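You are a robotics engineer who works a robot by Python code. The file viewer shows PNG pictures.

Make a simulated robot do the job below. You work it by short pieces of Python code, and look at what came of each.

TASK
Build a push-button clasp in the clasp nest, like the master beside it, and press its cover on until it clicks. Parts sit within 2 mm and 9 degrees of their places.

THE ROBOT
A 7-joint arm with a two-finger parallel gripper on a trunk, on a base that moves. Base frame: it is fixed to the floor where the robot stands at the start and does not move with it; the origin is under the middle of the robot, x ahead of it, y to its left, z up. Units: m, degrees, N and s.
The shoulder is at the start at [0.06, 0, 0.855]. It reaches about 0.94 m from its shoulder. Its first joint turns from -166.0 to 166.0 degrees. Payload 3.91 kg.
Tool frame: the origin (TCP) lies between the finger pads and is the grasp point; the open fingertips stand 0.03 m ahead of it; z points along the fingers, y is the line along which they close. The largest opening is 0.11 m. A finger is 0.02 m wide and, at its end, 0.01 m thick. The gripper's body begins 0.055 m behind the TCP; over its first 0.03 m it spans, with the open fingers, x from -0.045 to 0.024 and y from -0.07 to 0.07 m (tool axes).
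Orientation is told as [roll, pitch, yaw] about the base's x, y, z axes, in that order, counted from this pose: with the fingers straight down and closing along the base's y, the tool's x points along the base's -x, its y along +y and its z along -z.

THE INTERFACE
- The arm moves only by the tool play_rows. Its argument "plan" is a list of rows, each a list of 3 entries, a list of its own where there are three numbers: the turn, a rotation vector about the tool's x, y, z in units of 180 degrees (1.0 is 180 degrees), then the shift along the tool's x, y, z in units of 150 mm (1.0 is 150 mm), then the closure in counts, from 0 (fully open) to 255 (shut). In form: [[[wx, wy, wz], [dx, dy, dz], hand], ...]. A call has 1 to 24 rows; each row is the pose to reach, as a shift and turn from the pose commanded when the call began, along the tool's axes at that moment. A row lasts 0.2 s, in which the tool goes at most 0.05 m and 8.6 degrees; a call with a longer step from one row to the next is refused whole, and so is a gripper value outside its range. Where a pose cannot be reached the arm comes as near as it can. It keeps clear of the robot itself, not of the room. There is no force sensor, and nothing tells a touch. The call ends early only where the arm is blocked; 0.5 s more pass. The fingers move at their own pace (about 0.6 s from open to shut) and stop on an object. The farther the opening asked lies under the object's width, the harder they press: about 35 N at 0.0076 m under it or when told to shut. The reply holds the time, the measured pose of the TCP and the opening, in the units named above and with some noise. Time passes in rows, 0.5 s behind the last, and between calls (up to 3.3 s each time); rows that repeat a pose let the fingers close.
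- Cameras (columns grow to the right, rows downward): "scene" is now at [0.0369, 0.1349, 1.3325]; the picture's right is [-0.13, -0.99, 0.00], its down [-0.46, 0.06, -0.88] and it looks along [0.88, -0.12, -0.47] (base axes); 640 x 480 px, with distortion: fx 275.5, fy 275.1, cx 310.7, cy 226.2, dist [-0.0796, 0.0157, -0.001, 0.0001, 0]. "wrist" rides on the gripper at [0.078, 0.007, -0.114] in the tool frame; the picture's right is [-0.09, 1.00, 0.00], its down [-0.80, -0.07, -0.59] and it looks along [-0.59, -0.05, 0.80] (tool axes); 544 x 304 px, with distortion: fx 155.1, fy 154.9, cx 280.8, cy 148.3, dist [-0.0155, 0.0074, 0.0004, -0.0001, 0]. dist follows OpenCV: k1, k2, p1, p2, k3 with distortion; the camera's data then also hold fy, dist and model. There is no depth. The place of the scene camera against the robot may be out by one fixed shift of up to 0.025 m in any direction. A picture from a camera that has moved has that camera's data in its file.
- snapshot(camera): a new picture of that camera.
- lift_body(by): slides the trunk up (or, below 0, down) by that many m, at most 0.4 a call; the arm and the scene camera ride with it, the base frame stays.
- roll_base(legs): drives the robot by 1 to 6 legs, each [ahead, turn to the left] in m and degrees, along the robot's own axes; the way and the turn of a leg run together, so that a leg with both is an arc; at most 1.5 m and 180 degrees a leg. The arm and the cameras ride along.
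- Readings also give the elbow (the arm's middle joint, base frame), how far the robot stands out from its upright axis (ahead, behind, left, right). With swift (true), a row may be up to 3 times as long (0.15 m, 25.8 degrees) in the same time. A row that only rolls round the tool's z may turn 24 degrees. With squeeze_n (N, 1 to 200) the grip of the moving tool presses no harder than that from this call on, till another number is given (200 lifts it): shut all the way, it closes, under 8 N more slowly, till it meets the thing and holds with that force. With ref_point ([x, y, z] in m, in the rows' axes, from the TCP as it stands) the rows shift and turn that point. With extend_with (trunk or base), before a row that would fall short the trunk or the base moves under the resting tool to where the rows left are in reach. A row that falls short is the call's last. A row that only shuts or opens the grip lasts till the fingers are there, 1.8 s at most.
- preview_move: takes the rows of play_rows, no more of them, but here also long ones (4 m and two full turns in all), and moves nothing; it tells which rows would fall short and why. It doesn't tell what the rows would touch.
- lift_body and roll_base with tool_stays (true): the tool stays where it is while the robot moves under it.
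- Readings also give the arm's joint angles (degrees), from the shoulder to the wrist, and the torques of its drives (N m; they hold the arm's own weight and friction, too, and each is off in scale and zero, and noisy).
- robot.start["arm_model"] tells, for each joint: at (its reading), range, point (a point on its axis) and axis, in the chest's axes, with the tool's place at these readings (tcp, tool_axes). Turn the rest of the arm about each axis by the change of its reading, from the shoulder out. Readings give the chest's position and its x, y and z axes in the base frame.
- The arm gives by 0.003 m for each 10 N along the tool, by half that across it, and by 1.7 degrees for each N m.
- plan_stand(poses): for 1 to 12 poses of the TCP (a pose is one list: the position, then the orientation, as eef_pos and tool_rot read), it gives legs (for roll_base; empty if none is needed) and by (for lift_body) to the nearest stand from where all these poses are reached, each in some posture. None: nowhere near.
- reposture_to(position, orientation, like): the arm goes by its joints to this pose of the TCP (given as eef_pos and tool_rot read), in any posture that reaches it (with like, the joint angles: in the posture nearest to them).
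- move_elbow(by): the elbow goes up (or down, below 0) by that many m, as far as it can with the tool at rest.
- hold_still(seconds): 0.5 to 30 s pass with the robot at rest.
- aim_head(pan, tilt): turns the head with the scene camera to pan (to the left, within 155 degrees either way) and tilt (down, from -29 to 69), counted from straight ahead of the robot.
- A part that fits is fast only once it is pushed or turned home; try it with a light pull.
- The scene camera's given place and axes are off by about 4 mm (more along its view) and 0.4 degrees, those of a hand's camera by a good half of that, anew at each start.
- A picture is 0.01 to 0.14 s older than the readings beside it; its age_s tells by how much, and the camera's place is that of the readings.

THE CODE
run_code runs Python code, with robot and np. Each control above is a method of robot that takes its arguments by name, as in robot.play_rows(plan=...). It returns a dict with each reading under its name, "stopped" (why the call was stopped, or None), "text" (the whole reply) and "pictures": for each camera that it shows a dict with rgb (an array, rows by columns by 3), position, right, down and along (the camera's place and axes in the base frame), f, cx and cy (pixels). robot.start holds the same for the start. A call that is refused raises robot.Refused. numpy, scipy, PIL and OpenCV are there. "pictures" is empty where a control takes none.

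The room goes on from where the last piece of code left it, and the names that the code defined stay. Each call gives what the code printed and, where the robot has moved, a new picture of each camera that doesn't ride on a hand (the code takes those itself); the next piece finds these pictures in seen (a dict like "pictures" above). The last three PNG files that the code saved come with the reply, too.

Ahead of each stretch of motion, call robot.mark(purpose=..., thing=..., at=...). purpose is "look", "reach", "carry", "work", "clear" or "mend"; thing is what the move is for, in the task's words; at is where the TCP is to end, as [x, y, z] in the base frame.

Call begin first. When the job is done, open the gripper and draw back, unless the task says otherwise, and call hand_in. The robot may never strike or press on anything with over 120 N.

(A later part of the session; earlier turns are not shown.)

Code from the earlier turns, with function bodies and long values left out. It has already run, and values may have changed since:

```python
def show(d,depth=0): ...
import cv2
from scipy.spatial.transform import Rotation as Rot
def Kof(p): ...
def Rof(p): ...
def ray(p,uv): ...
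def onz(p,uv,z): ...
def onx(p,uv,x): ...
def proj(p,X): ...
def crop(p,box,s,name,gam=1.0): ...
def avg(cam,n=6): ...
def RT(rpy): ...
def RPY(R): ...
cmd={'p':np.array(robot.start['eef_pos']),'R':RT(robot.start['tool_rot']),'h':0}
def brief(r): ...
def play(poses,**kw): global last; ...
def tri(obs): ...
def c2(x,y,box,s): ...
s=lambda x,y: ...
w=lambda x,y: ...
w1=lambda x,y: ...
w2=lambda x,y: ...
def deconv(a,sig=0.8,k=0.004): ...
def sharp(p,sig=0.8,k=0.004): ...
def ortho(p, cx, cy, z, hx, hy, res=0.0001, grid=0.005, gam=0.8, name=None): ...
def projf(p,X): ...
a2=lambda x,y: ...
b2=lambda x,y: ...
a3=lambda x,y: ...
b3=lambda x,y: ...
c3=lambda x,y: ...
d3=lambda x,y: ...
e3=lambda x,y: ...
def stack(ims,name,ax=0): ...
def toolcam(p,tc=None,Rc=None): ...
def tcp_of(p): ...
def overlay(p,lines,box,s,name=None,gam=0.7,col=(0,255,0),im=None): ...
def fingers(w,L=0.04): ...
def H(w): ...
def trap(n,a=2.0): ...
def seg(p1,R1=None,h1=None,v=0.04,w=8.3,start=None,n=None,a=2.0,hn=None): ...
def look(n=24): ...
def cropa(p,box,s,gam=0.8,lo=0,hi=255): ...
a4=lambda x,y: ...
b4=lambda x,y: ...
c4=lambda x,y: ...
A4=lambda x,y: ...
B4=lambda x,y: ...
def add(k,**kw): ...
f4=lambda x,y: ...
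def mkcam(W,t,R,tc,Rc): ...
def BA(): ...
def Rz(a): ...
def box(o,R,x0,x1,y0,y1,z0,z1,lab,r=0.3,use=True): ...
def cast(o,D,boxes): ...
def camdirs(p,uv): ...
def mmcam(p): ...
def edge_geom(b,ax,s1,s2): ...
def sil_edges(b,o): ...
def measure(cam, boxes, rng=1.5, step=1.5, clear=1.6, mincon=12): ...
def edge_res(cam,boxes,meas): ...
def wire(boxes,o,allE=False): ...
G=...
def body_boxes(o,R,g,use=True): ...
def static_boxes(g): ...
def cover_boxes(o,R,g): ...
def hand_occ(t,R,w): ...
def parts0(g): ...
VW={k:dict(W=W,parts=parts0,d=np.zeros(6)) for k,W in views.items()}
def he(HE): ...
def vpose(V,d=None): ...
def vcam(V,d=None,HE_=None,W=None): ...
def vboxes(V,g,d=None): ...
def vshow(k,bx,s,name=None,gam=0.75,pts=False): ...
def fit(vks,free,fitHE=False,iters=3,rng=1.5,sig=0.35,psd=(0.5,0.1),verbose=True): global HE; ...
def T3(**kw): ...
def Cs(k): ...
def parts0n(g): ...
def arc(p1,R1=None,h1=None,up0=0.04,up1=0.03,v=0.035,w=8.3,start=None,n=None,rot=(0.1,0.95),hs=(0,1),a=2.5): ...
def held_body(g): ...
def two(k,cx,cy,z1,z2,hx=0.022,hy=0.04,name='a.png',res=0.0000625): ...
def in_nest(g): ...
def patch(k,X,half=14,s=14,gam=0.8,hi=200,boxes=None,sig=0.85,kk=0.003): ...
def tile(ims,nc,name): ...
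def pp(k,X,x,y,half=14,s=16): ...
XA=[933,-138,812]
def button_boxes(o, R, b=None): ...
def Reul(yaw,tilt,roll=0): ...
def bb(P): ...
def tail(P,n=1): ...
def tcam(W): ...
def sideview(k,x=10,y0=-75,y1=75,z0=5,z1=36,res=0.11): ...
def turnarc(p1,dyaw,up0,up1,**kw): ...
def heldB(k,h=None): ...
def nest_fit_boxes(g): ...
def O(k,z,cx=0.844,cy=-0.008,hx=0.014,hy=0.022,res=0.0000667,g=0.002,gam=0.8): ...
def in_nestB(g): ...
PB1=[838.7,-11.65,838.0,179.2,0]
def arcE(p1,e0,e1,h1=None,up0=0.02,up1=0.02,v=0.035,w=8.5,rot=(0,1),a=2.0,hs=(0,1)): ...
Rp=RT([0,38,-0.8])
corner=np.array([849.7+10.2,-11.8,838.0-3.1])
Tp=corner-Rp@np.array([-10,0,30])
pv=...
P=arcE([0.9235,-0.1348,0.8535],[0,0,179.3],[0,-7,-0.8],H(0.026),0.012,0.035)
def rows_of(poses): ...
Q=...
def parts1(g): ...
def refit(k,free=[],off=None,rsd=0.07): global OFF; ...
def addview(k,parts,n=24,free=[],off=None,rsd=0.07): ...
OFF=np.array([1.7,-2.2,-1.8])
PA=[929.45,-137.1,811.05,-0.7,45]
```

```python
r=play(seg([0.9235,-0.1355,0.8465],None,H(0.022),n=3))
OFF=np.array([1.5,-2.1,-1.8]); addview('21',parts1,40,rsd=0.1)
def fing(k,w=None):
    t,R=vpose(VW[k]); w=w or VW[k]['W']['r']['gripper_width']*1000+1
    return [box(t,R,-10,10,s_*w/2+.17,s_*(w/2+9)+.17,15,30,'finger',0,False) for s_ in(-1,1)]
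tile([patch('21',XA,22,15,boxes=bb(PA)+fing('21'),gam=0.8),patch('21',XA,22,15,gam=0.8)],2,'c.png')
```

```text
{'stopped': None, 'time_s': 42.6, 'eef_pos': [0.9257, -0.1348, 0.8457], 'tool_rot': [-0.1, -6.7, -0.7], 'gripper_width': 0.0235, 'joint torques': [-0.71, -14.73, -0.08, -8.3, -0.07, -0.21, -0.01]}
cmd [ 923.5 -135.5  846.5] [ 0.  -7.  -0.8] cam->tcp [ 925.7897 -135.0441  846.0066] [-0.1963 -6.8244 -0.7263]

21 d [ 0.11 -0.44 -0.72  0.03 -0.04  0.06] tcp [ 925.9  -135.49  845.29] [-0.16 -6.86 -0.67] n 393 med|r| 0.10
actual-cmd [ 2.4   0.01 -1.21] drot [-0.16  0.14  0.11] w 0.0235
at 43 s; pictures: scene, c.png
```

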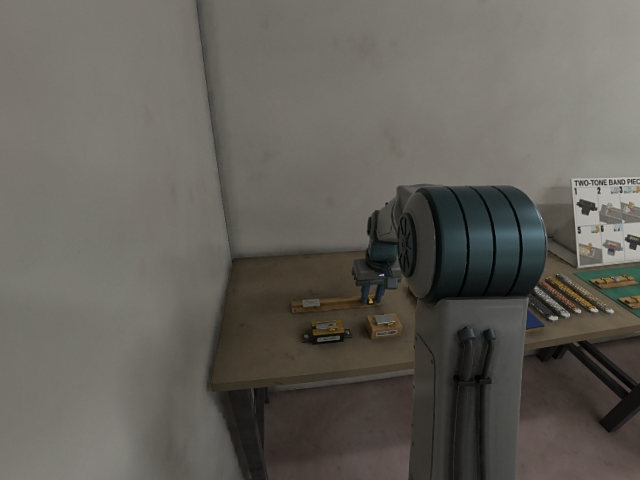

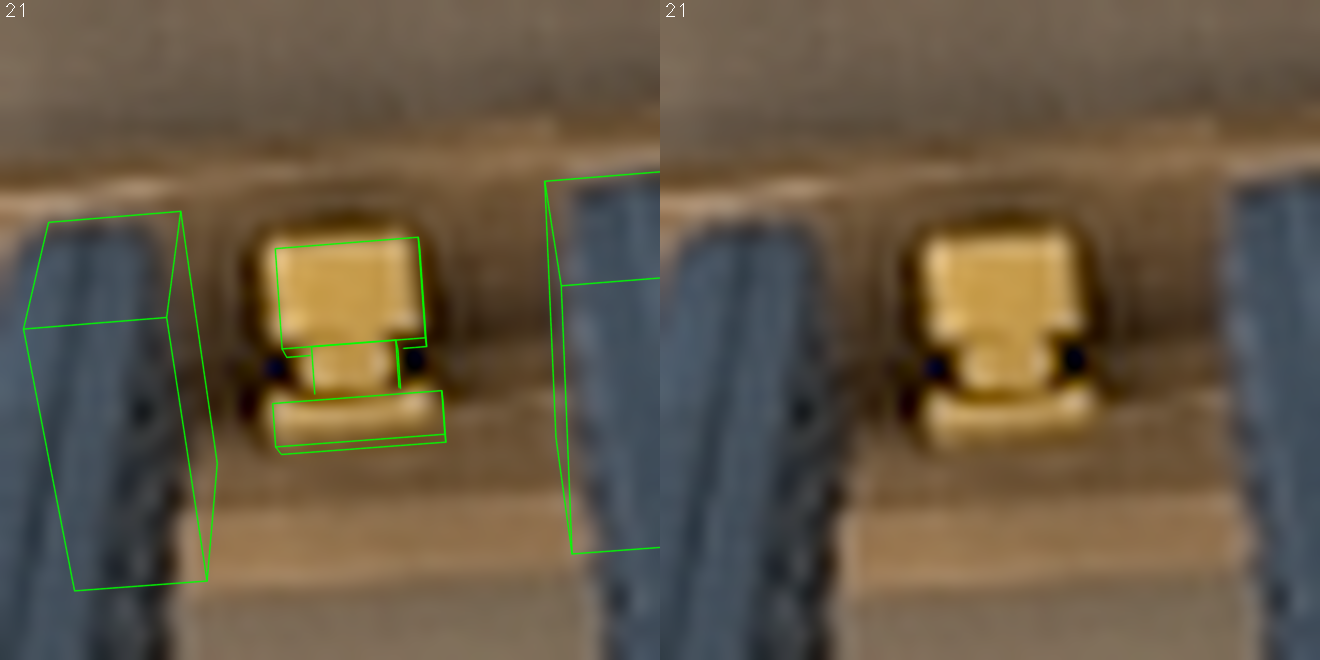

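```python
PA=[929.15,-137.6,810.8,-0.7,46]
tile([patch(k,XA,14,16,boxes=bb(PA)) for k in ['2','3','4','5','14','21']],3,'b.png')
r=play(seg(cmd['p']+[-0.0006,-0.0017,-0.0012],None,None,n=2))
OFF=np.array([2,-0.6,-1.2]); addview('22',parts1,32,rsd=0.1)
tile([patch('22',XA,22,15,boxes=bb(PA)+fing('22'),gam=0.8),patch('22',XA,22,15,gam=0.8)],2,'c.png')
```

```text
{'stopped': None, 'time_s': 43.5, 'eef_pos': [0.9228, -0.1369, 0.8431], 'tool_rot': [-0.1, -6.7, -0.7], 'gripper_width': 0.0235, 'joint torques': [-1.14, -15.14, 0.28, -8.05, -0.05, -0.26, 0.03]}
cmd [ 922.9 -137.2  845.3] [ 0.  -7.  -0.8] cam->tcp [ 923.3039 -137.149   844.2332] [-0.2379 -6.7174 -0.6827]

22 d [ 0.91 -0.94 -0.3   0.01 -0.06 -0.01] tcp [ 924.21 -138.09  843.93] [-0.23 -6.78 -0.69] n 421 med|r| 0.11
actual-cmd [ 1.31 -0.89 -1.37] drot [-0.23  0.22  0.08] w 0.0235
at 44 s; pictures: scene, b.png, c.png
```

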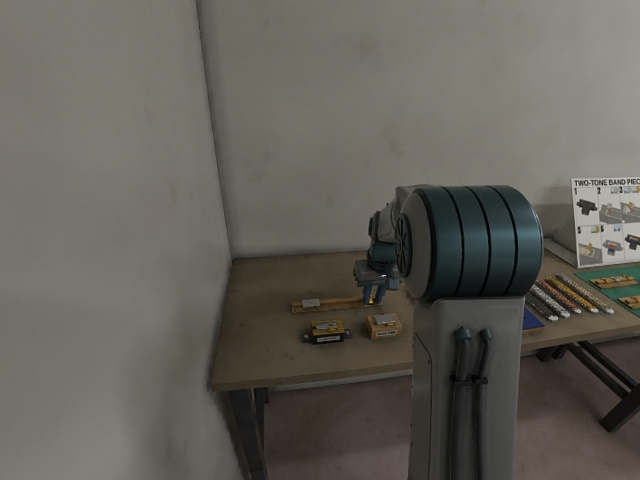

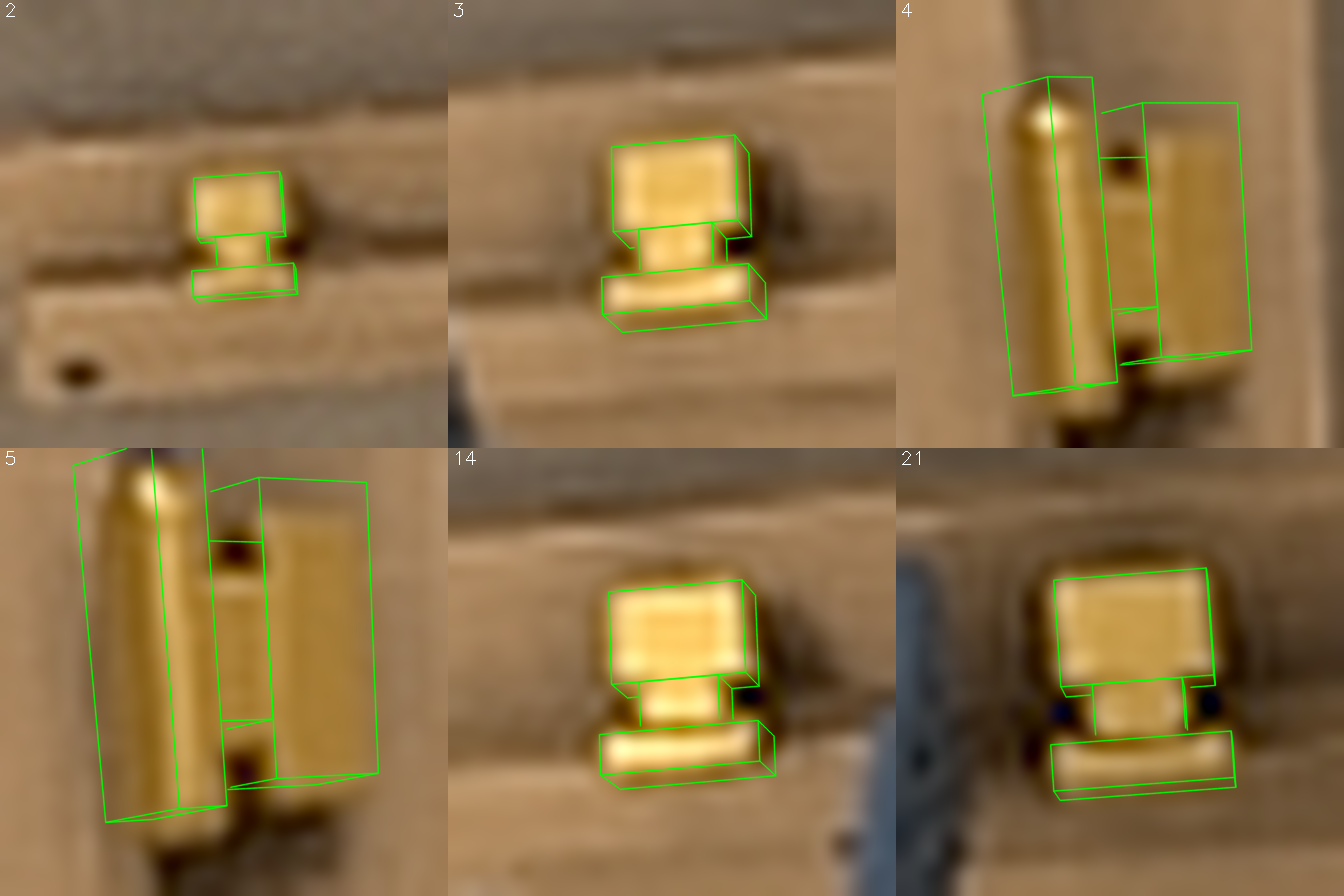

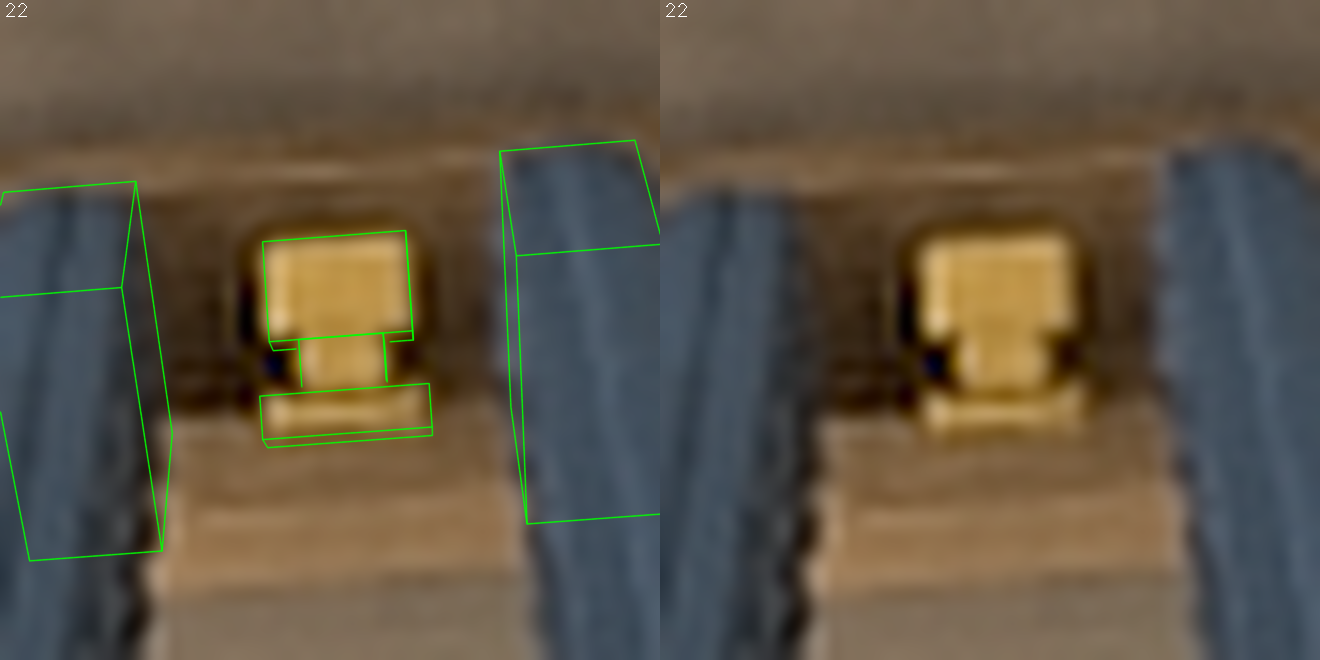

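```python
r=play([(cmd['p'],cmd['R'],H(0.016)),(cmd['p'],cmd['R'],255)],squeeze_n=15)
addview('23',parts1,32,rsd=0.1)
tile([patch('23',XA,16,20,boxes=bb(PA),gam=0.8),patch('23',XA,16,20,gam=0.8)],2,'c.png')
```

```text
{'stopped': None, 'time_s': 44.7, 'eef_pos': [0.922, -0.1376, 0.845], 'tool_rot': [-0.1, -6.7, -0.7], 'gripper_width': 0.011, 'joint torques': [-0.8, -14.83, -0.02, -8.28, -0.07, -0.16, 0.02]}
cmd [ 922.9 -137.2  845.3] [ 0.  -7.  -0.8] cam->tcp [ 924.1335 -138.5349  845.0072] [-0.2894 -6.6906 -0.7916]

23 d [ 0.08  0.83 -0.31  0.03 -0.06  0.06] tcp [ 924.21 -137.71  844.7 ] [-0.26 -6.76 -0.73] n 415 med|r| 0.11
actual-cmd [ 1.31 -0.51 -0.6 ] drot [-0.26  0.25  0.04] w 0.011
at 45 s; pictures: scene, c.png
```

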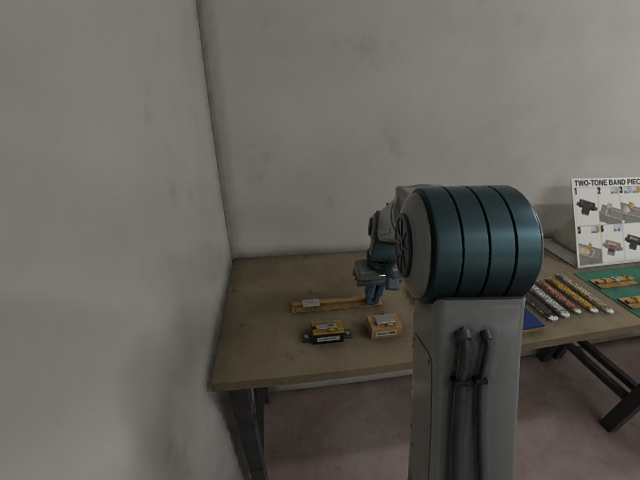

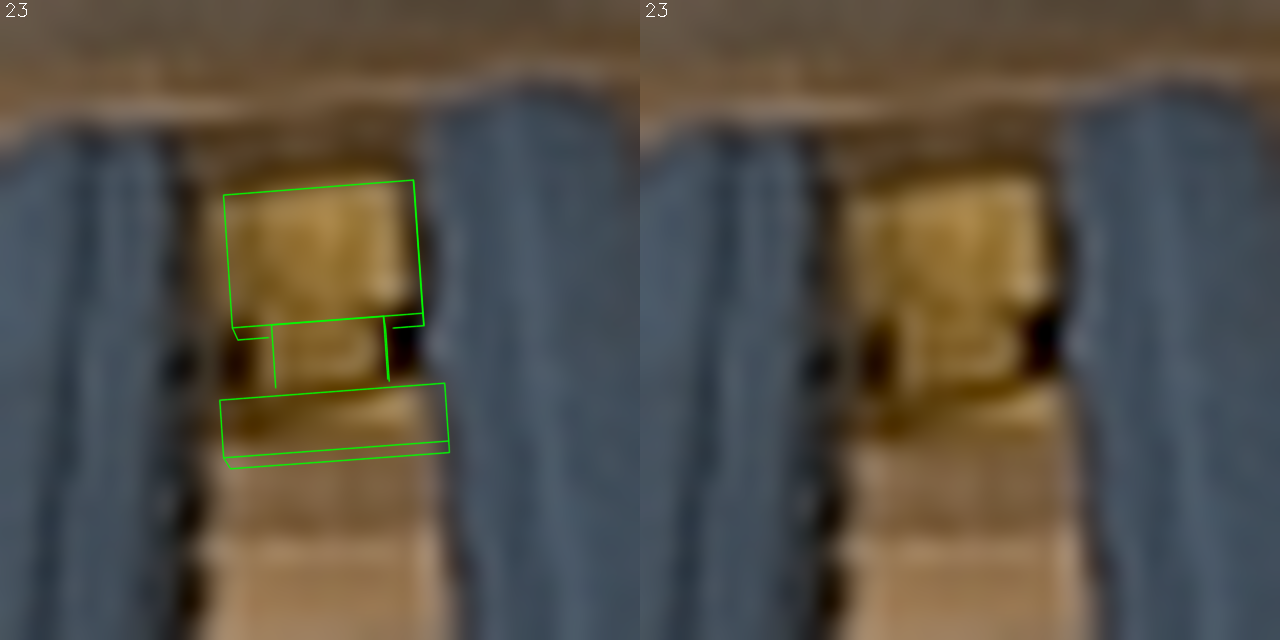

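```python
t,R=vpose(VW['23'])
hA_p=R.T@(np.array([929.15,-138.2,810.8])-t); hA_R=R.T@Reul(-0.7,46); print(hA_p, 'corner in button frame', hA_R.T@(np.array([-10,0,30])-hA_p))
def heldA(k):
    t,R=vpose(VW[k]); return button_boxes(t+R@hA_p,R@hA_R)
def poseA(k):
    t,R=vpose(VW[k]); e=Rot.from_matrix(R@hA_R).as_euler('ZYX',degrees=True); return np.round(t+R@hA_p,2),np.round(e,2)
Rp=RT([0,39.2,-0.8]); print(Rot.from_matrix(Rp@hA_R).as_euler('ZYX',degrees=True))
seatA=np.array([849.65,-11.8,838.0]); Tp=seatA-Rp@hA_p; print(Tp)
robot.mark(purpose='carry',thing='second push button to the far notch of the clasp body',at=[float(x) for x in Tp/1000])
P=arcE((Tp+[-1.5,1.0,1.5+9])/1000,[0,-7,-0.8],[0,39.2,-0.8],None,[-0.004,0,0.06],0.03,v=0.022,w=6,rot=(0.1,0.85),a=3)
print(len(P)); print(np.round([p[0]*1000+p[1]@hA_p for p in P],0))
print(robot.preview_move(plan=rows_of(P))['text'])
```

```text
[-0.9218 -0.2736 34.2479] corner in button frame [ 9.7172  0.2883 -2.4545]
[-0.9435 -0.0447  0.2243]
[870.5831 -11.8187 865.1228]
14
[[ 928. -137.  814.]
 [ 927. -136.  822.]
 [ 923. -131.  833.]
 [ 915. -121.  843.]
 [ 905. -107.  851.]
 [ 895.  -91.  857.]
 [ 885.  -74.  861.]
 [ 875.  -57.  863.]
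 [ 865.  -41.  864.]
 [ 857.  -27.  862.]
 [ 851.  -17.  859.]
 [ 849.  -12.  854.]
 [ 848.  -11.  850.]
 [ 848.  -11.  848.]]
every row is in reach
at 45 s; pictures: scene
```

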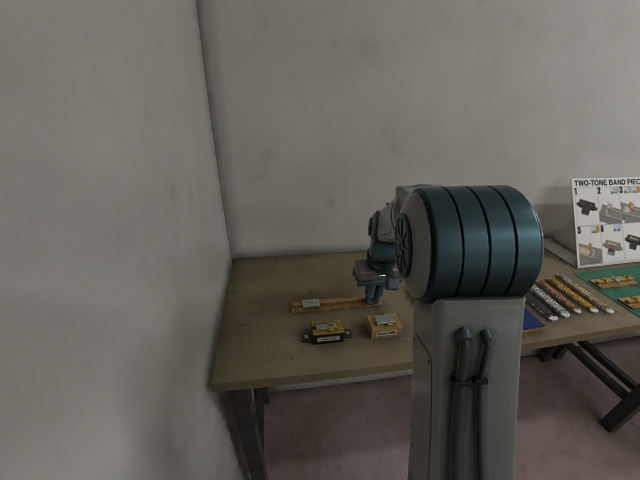

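```python
r=play(P); print(r['joint angles'])
def parts2(g):
    I=np.eye(3);z=np.zeros(3); t,R=g['_t'],g['_R']
    return parts1(g)[:-2]+[box(z,I,826,862,-19,-4,833,839,'occ',0,False),box(t+R@hA_p,R@hA_R,-5,12,-7,7,-5,1,'occ',0,False)]
OFF=np.array([1.5,-1,-1.5]); addview('24',parts2,40,rsd=0.15)
print(poseA('24'))
X=[847,-11,840]
tile([patch('24',X,26,13,boxes=heldA('24')+bb(PB1)+vboxes(VW['24'],G),gam=0.8),patch('24',X,26,13,gam=0.8)],2,'c.png')
vshow('24',(120,0,420,170),4.5,'a.png',pts=True)
```

```text
{'stopped': None, 'time_s': 47.9, 'eef_pos': [0.8693, -0.0126, 0.8747], 'tool_rot': [0.0, 39.4, -0.8], 'gripper_width': 0.011, 'joint torques': [-0.98, -18.83, -0.13, -7.51, -0.04, 0.61, 0.03]}
[-10.5, 32.9, -9.6, 83.8, 5.7, 103.1, -0.1]
cmd [869.0831 -10.8187 875.6228] [-0.  39.2 -0.8] cam->tcp [870.7622 -12.1841 875.4839] [-0.1226 39.3034 -0.7564]

24 d [ 0.61 -0.06 -0.26 -0.   -0.02  0.04] tcp [871.37 -12.24 875.23] [-0.12 39.29 -0.72] n 186 med|r| 0.12
actual-cmd [ 2.29 -1.42 -0.4 ] drot [-0.09  0.09  0.16] w 0.011
(array([850.4 , -12.33, 848.14]), array([-0.79,  0.04,  0.13]))
at 48 s; pictures: scene, c.png, a.png
```

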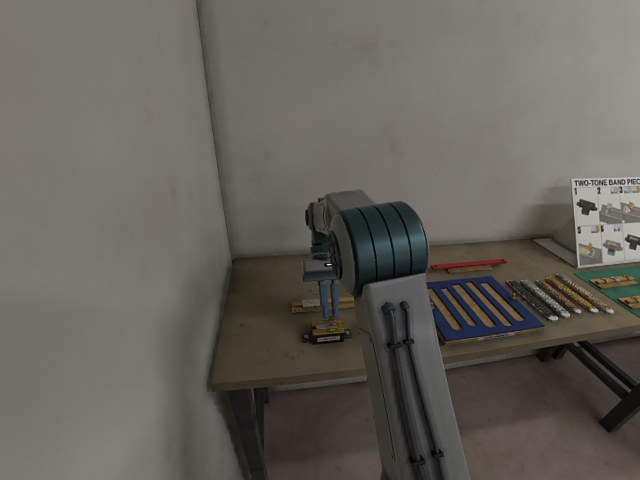

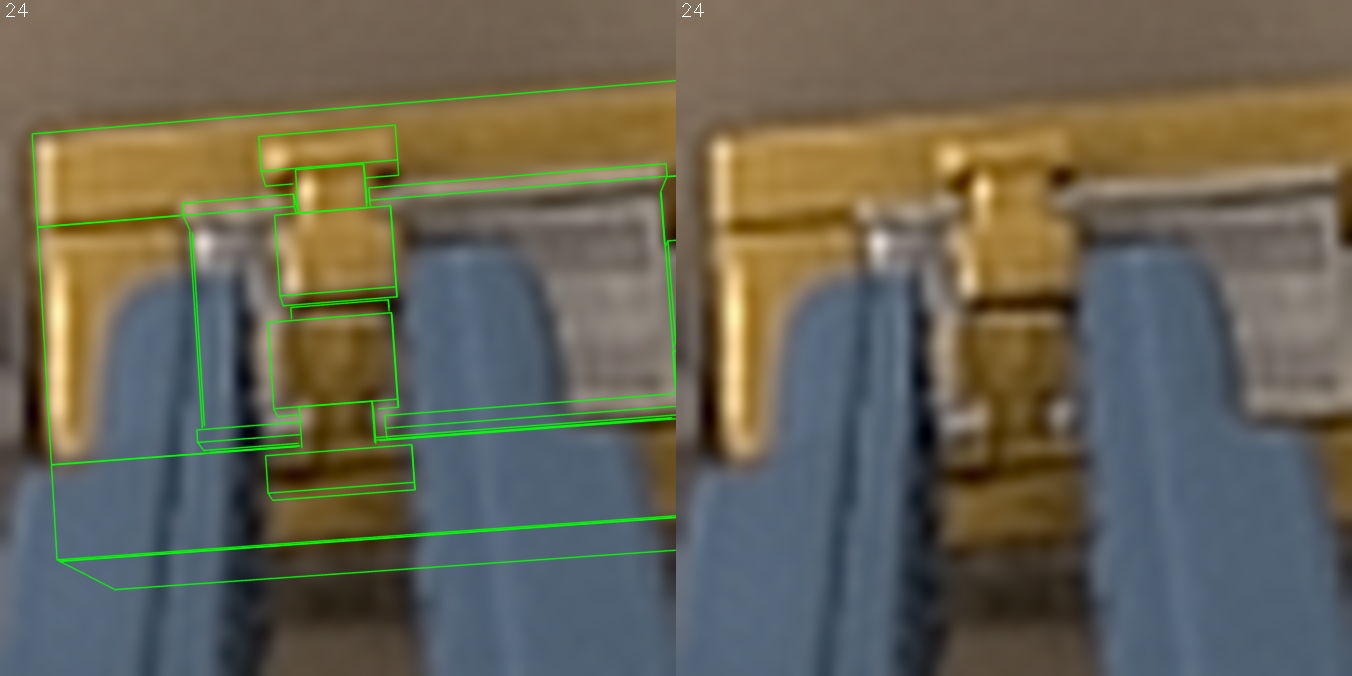

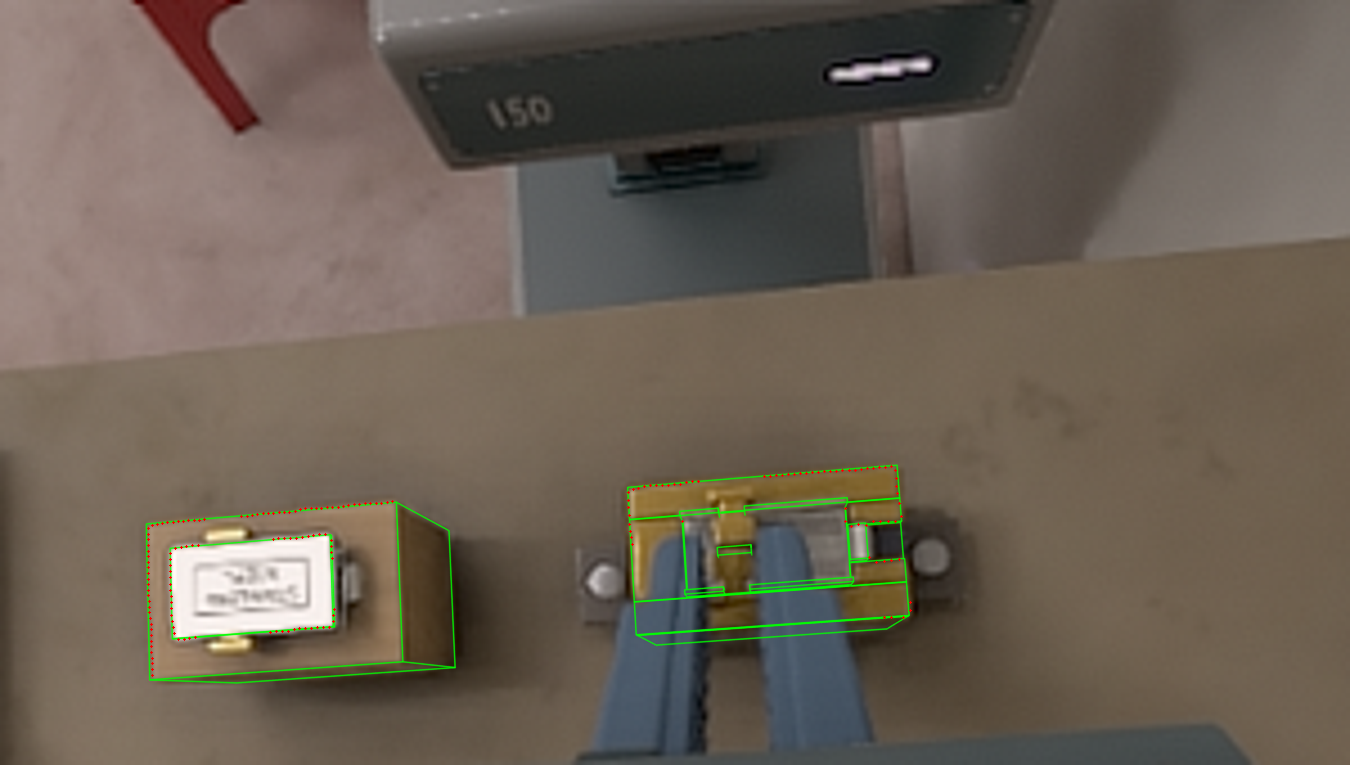

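```python
def O2(k,z,cx=0.846,cy=-0.012,hx=0.02,hy=0.015,gam=0.7,gain=1.3,kk=0.003):
    V=VW[k]; c=vcam(V,W=sharp(V['W'],0.85,kk)); c['position']=c['position']/1000; c['rgb']=c['rgb']*gain
    im=ortho(c,cx,cy,z/1000,hx,hy,0.000045,grid=0.002,gam=gam); cv2.putText(im,'%s z=%.1f'%(k,z),(40,im.shape[0]-8),0,0.6,(255,255,255),1); return im
tile([O2('24',838.2),O2('24',848.1)],2,'a.png')
```

```text
at 48 s; pictures: a.png
```

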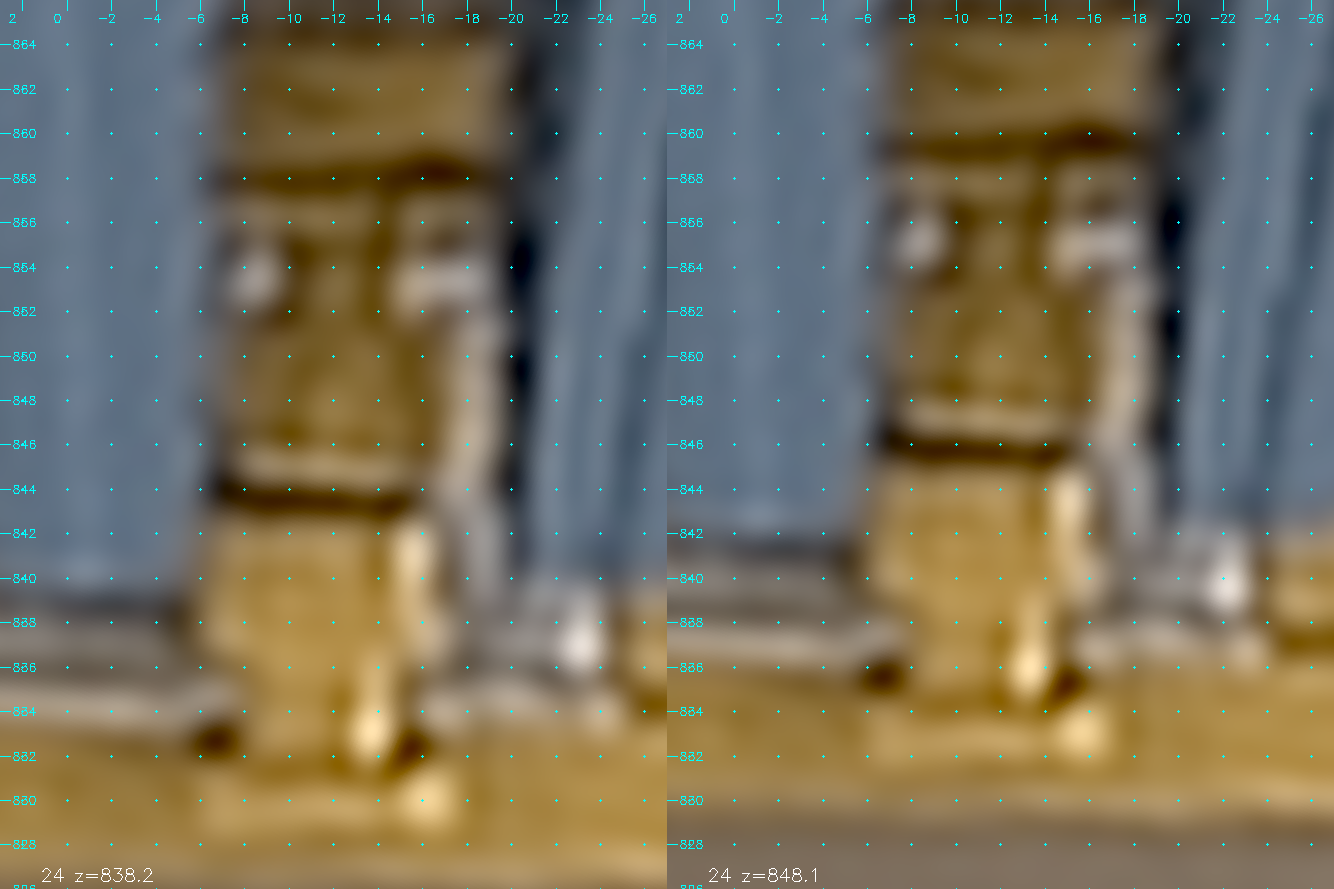

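```python
hA_p=hA_p+[0,0.42,0]
r=play(seg(cmd['p']+[-0.0003,0.0002,-0.0043],None,None,n=3))
addview('25',parts2,40,rsd=0.1)
pa=poseA('25'); print(pa)
tile([O2('25',838.2),O2('25',pa[0][2])],2,'a.png')
```

```text
{'stopped': None, 'time_s': 48.8, 'eef_pos': [0.8704, -0.0129, 0.8715], 'tool_rot': [-0.1, 39.3, -0.9], 'gripper_width': 0.011, 'joint torques': [-0.61, -18.27, -0.01, -7.51, -0.05, 0.63, -0.01]}
cmd [868.7831 -10.6187 871.3228] [-0.  39.2 -0.8] cam->tcp [870.9996 -12.0012 869.1073] [-0.0742 39.4142 -0.7266]

25 d [ 0.62  0.07  2.32 -0.02  0.    0.05] tcp [871.62 -11.93 871.43] [-0.1  39.42 -0.69] n 188 med|r| 0.12
actual-cmd [ 2.83 -1.31  0.1 ] drot [-0.08  0.22  0.17] w 0.011
(array([850.58, -11.59, 844.38]), array([-0.77,  0.17,  0.14]))
at 49 s; pictures: scene, a.png
```

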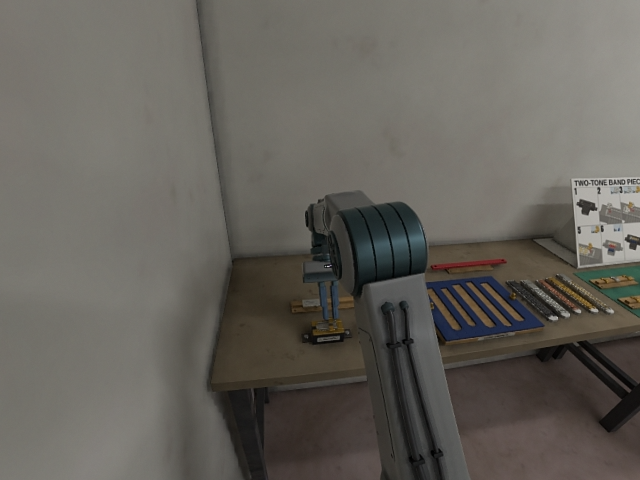

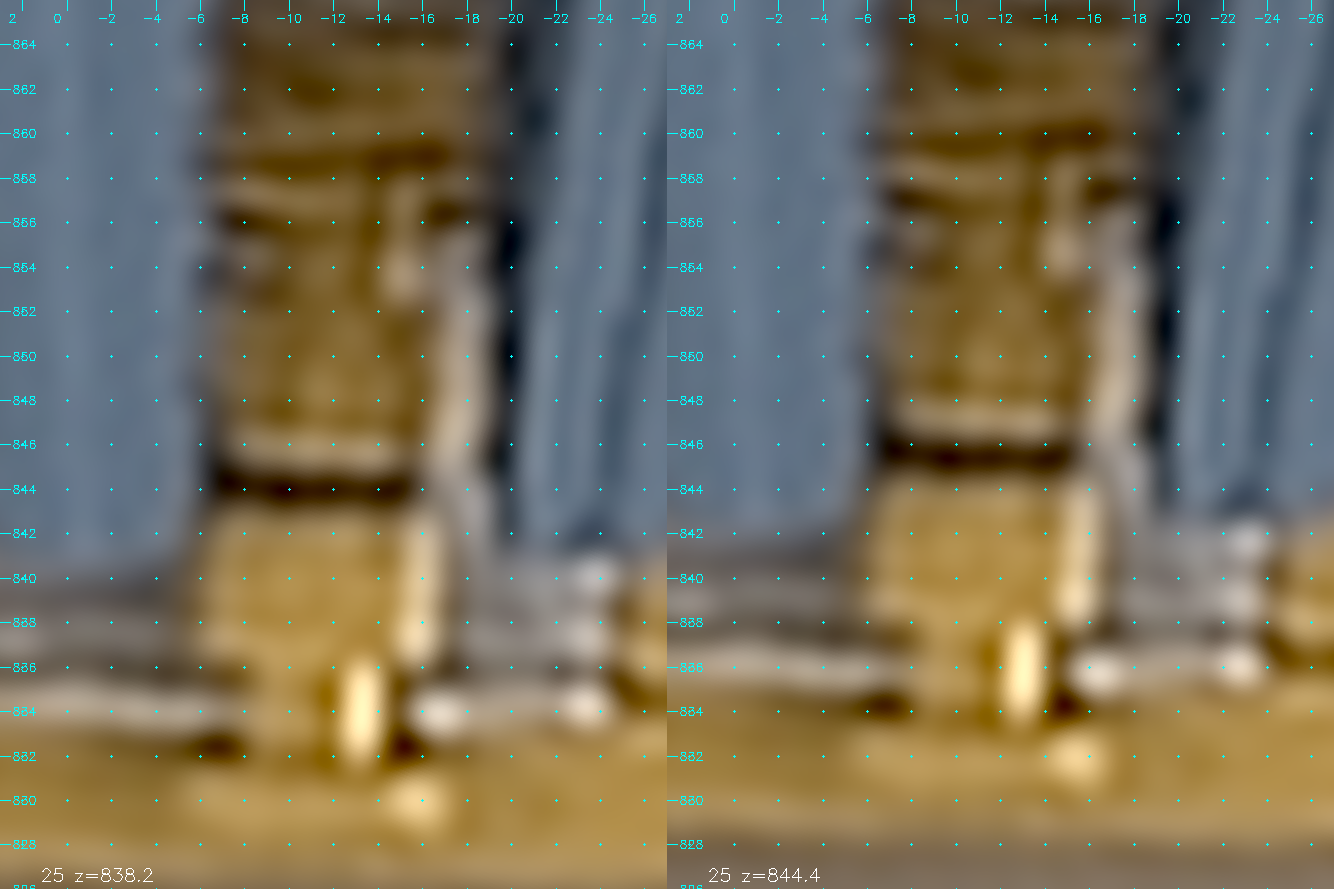

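```python
p=cmd['p']
r=play([(p+[-0.0005,0,-0.0005],cmd['R'],255),(p+[-0.0005,0,-0.0016],cmd['R'],255)])
addview('26',parts2,40,rsd=0.1)
pa=poseA('26'); print(pa)
tile([O2('26',838.2),O2('26',pa[0][2])],2,'a.png')
```

```text
{'stopped': None, 'time_s': 49.4, 'eef_pos': [0.8688, -0.0116, 0.8692], 'tool_rot': [-0.1, 39.3, -0.9], 'gripper_width': 0.011, 'joint torques': [-0.85, -18.1, -0.06, -7.44, -0.06, 0.64, -0.02]}
cmd [868.2831 -10.6187 869.7228] [-0.  39.2 -0.8] cam->tcp [869.0549 -12.4904 869.6175] [-0.232  39.3829 -0.8346]

26 d [ 1.33  0.75  0.24  0.03 -0.    0.05] tcp [870.39 -11.74 869.86] [-0.2  39.38 -0.77] n 193 med|r| 0.12
actual-cmd [ 2.1  -1.12  0.14] drot [-0.15  0.18  0.16] w 0.011
(array([849.37, -11.43, 842.8 ]), array([-0.79,  0.14,  0.07]))
at 49 s; pictures: scene, a.png
```

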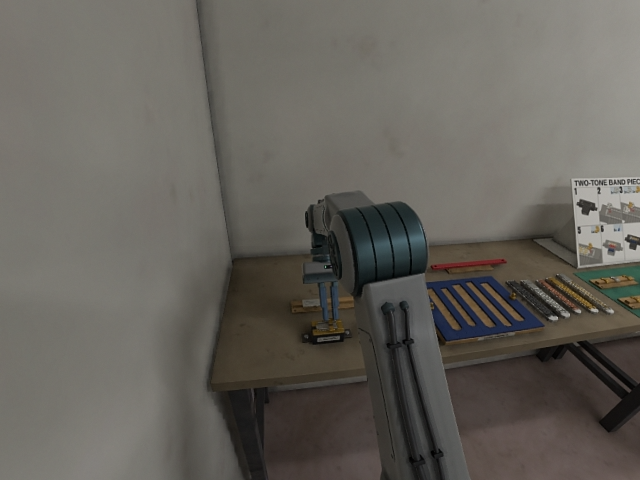

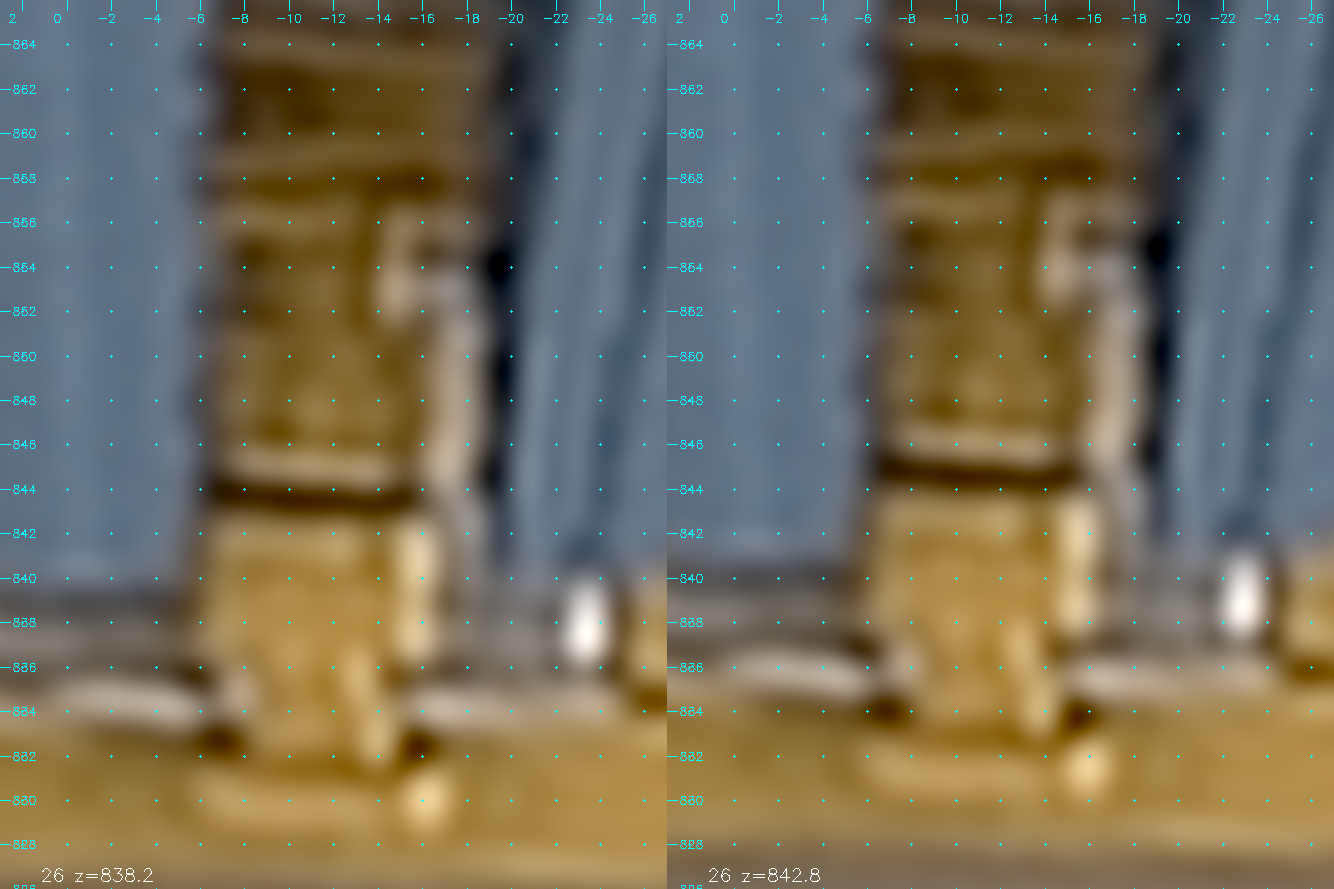

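```python
p=cmd['p']
r=play([(p+[0.0001,0,-0.0008],cmd['R'],255),(p+[0.0002,0,-0.0013],cmd['R'],255)])
addview('27',parts2,40,rsd=0.1)
pa=poseA('27'); print(pa)
tile([O2('27',838.2),O2('27',pa[0][2])],2,'a.png')
```

```text
{'stopped': None, 'time_s': 50.0, 'eef_pos': [0.8688, -0.0108, 0.8687], 'tool_rot': [-0.1, 39.3, -0.9], 'gripper_width': 0.011, 'joint torques': [-0.68, -18.21, 0.0, -7.49, -0.05, 0.65, -0.01]}
cmd [868.4831 -10.6187 868.4228] [-0.  39.2 -0.8] cam->tcp [869.207  -12.6491 868.2133] [-0.2583 39.3274 -0.809 ]

27 d [ 1.04  0.81 -0.64  0.05 -0.    0.02] tcp [870.24 -11.84 867.57] [-0.19 39.32 -0.75] n 191 med|r| 0.11
actual-cmd [ 1.76 -1.22 -0.85] drot [-0.14  0.13  0.17] w 0.011
(array([849.25, -11.53, 840.5 ]), array([-0.77,  0.08,  0.08]))
at 50 s; pictures: scene, a.png
```

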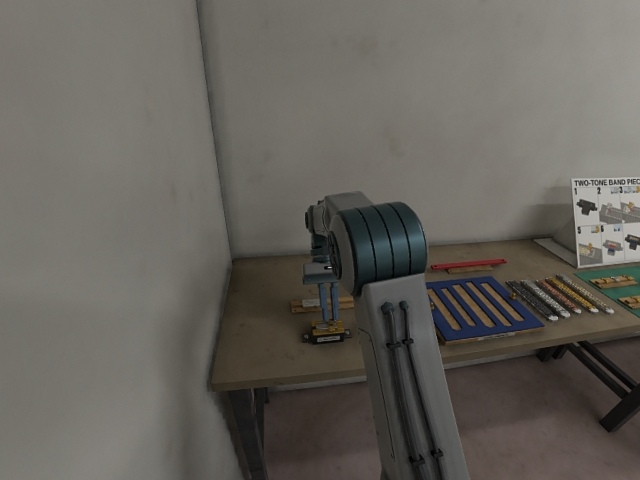

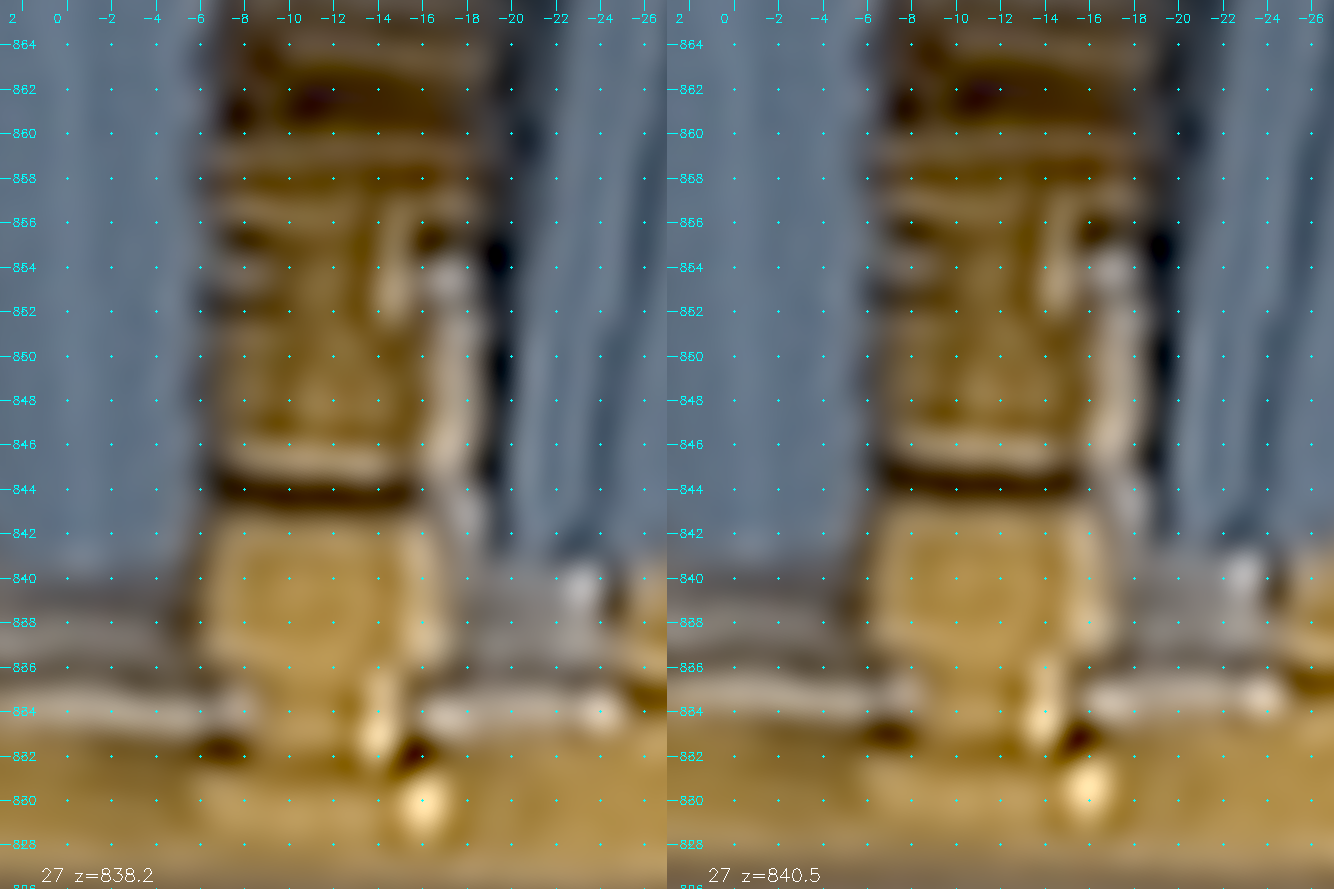

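```python
p=cmd['p']
r=play([(p+[0.0006,0,0.0],cmd['R'],255),(p+[0.0006,0,-0.0008],cmd['R'],255),(p+[0.0006,0,-0.0018],cmd['R'],255)])
addview('28',parts2,40,rsd=0.1)
pa=poseA('28'); print(pa)
tile([O2('28',838.2),O2('28',pa[0][2])],2,'a.png')
```

```text
{'stopped': None, 'time_s': 51.0, 'eef_pos': [0.8701, -0.0131, 0.865], 'tool_rot': [0.0, 39.4, -0.7], 'gripper_width': 0.011, 'joint torques': [0.0, -18.72, -0.42, -7.41, -0.26, 0.55, -0.01]}
cmd [869.0831 -10.6187 866.6228] [-0.  39.2 -0.8] cam->tcp [871.5789 -12.0736 864.2006] [-0.1129 39.3389 -0.7083]

28 d [-0.15 -0.04  1.22  0.    0.01  0.  ] tcp [871.43 -12.11 865.42] [-0.11 39.35 -0.71] n 189 med|r| 0.17
actual-cmd [ 2.35 -1.49 -1.2 ] drot [-0.09  0.15  0.16] w 0.011
(array([850.43, -11.77, 838.35]), array([-0.78,  0.1 ,  0.14]))
at 51 s; pictures: scene, a.png
```

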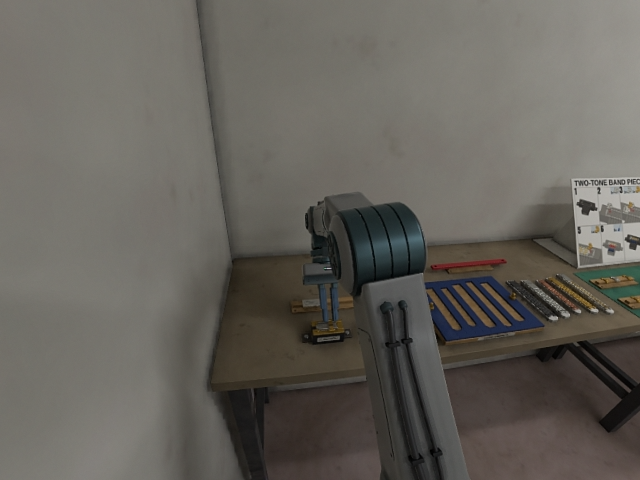

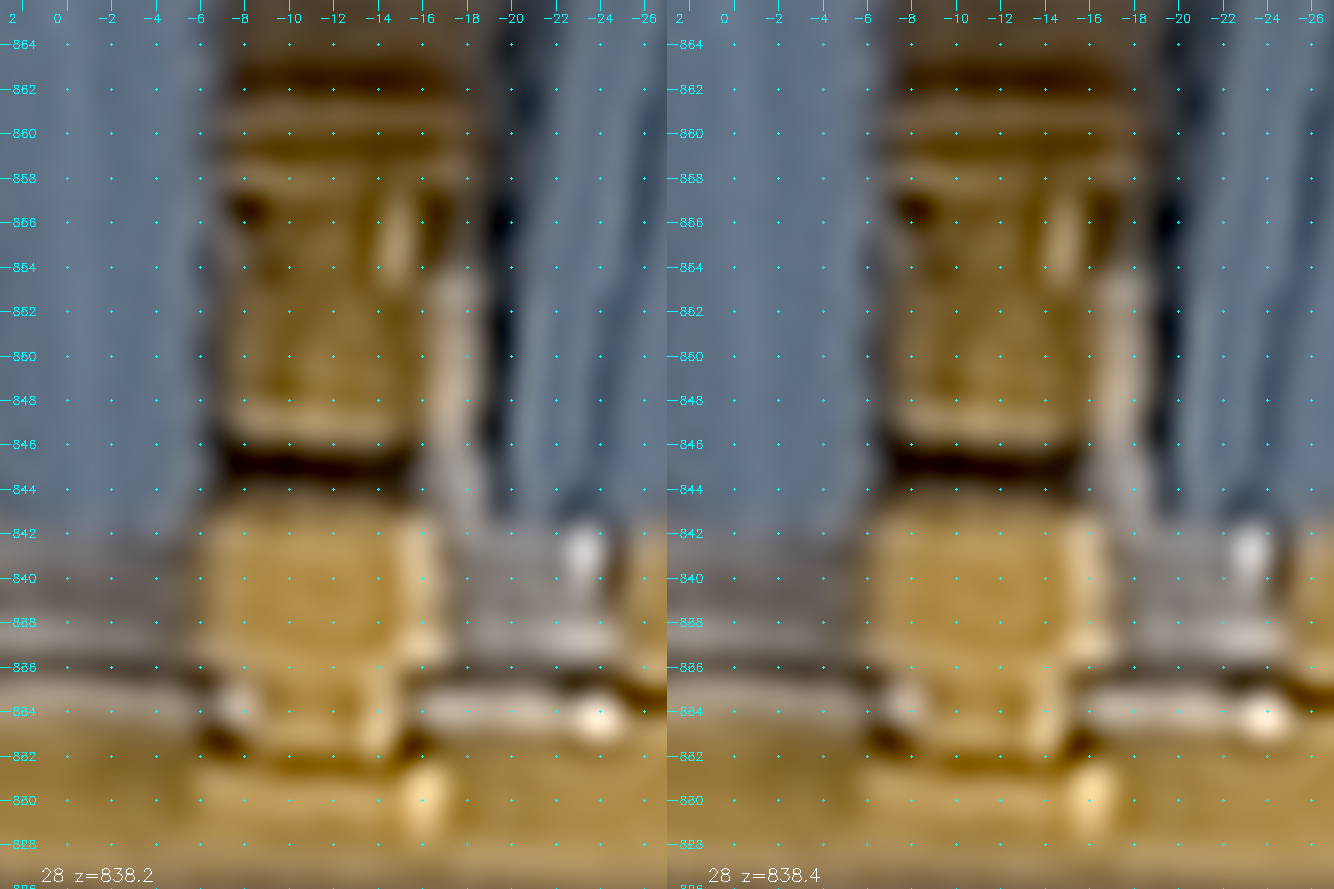

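```python
robot.mark(purpose='clear',thing='second push button',at=[0.876,-0.012,0.882])
p=cmd['p'].copy(); R=cmd['R']
r=play([(p,R,H(0.017)),(p,R,H(0.020))]+seg(p+[0.005,0,0.016],R,H(0.034),n=3,start=(p,R,H(0.020))))
addview('29',parts1,40,rsd=0.1)
PA1=[849.8,-11.75,838.0,-0.8,0]
X=[845,-8,838]
tile([patch('29',X,26,13,boxes=bb(PA1)+bb(PB1)+vboxes(VW['29'],G),gam=0.8),patch('29',X,26,13,gam=0.8)],2,'c.png')
XK=[944,19,815]
tile([patch(k,XK,32,7,gam=0.7) for k in ['3','5','7','12','15','19']],3,'a.png')
XM=[843,-128,838]
tile([patch(k,XM,32,7,gam=0.7) for k in ['2','4','5','10','15','19']],3,'b.png')
```

```text
{'stopped': None, 'time_s': 52.6, 'eef_pos': [0.875, -0.0109, 0.8824], 'tool_rot': [0.0, 39.4, -0.9], 'gripper_width': 0.0342, 'joint torques': [-0.59, -17.94, 0.08, -7.97, -0.06, 0.71, -0.02]}
cmd [874.0831 -10.6187 882.6228] [-0.  39.2 -0.8] cam->tcp [874.5139 -12.8545 881.3197] [-0.1093 39.4032 -0.7714]

29 d [ 1.27  0.57  0.64  0.   -0.    0.  ] tcp [875.78 -12.29 881.96] [-0.11 39.4  -0.77] n 204 med|r| 0.20
actual-cmd [ 1.7  -1.67 -0.66] drot [-0.08  0.2   0.1 ] w 0.0342
at 53 s; pictures: scene, c.png, a.png, b.png
```

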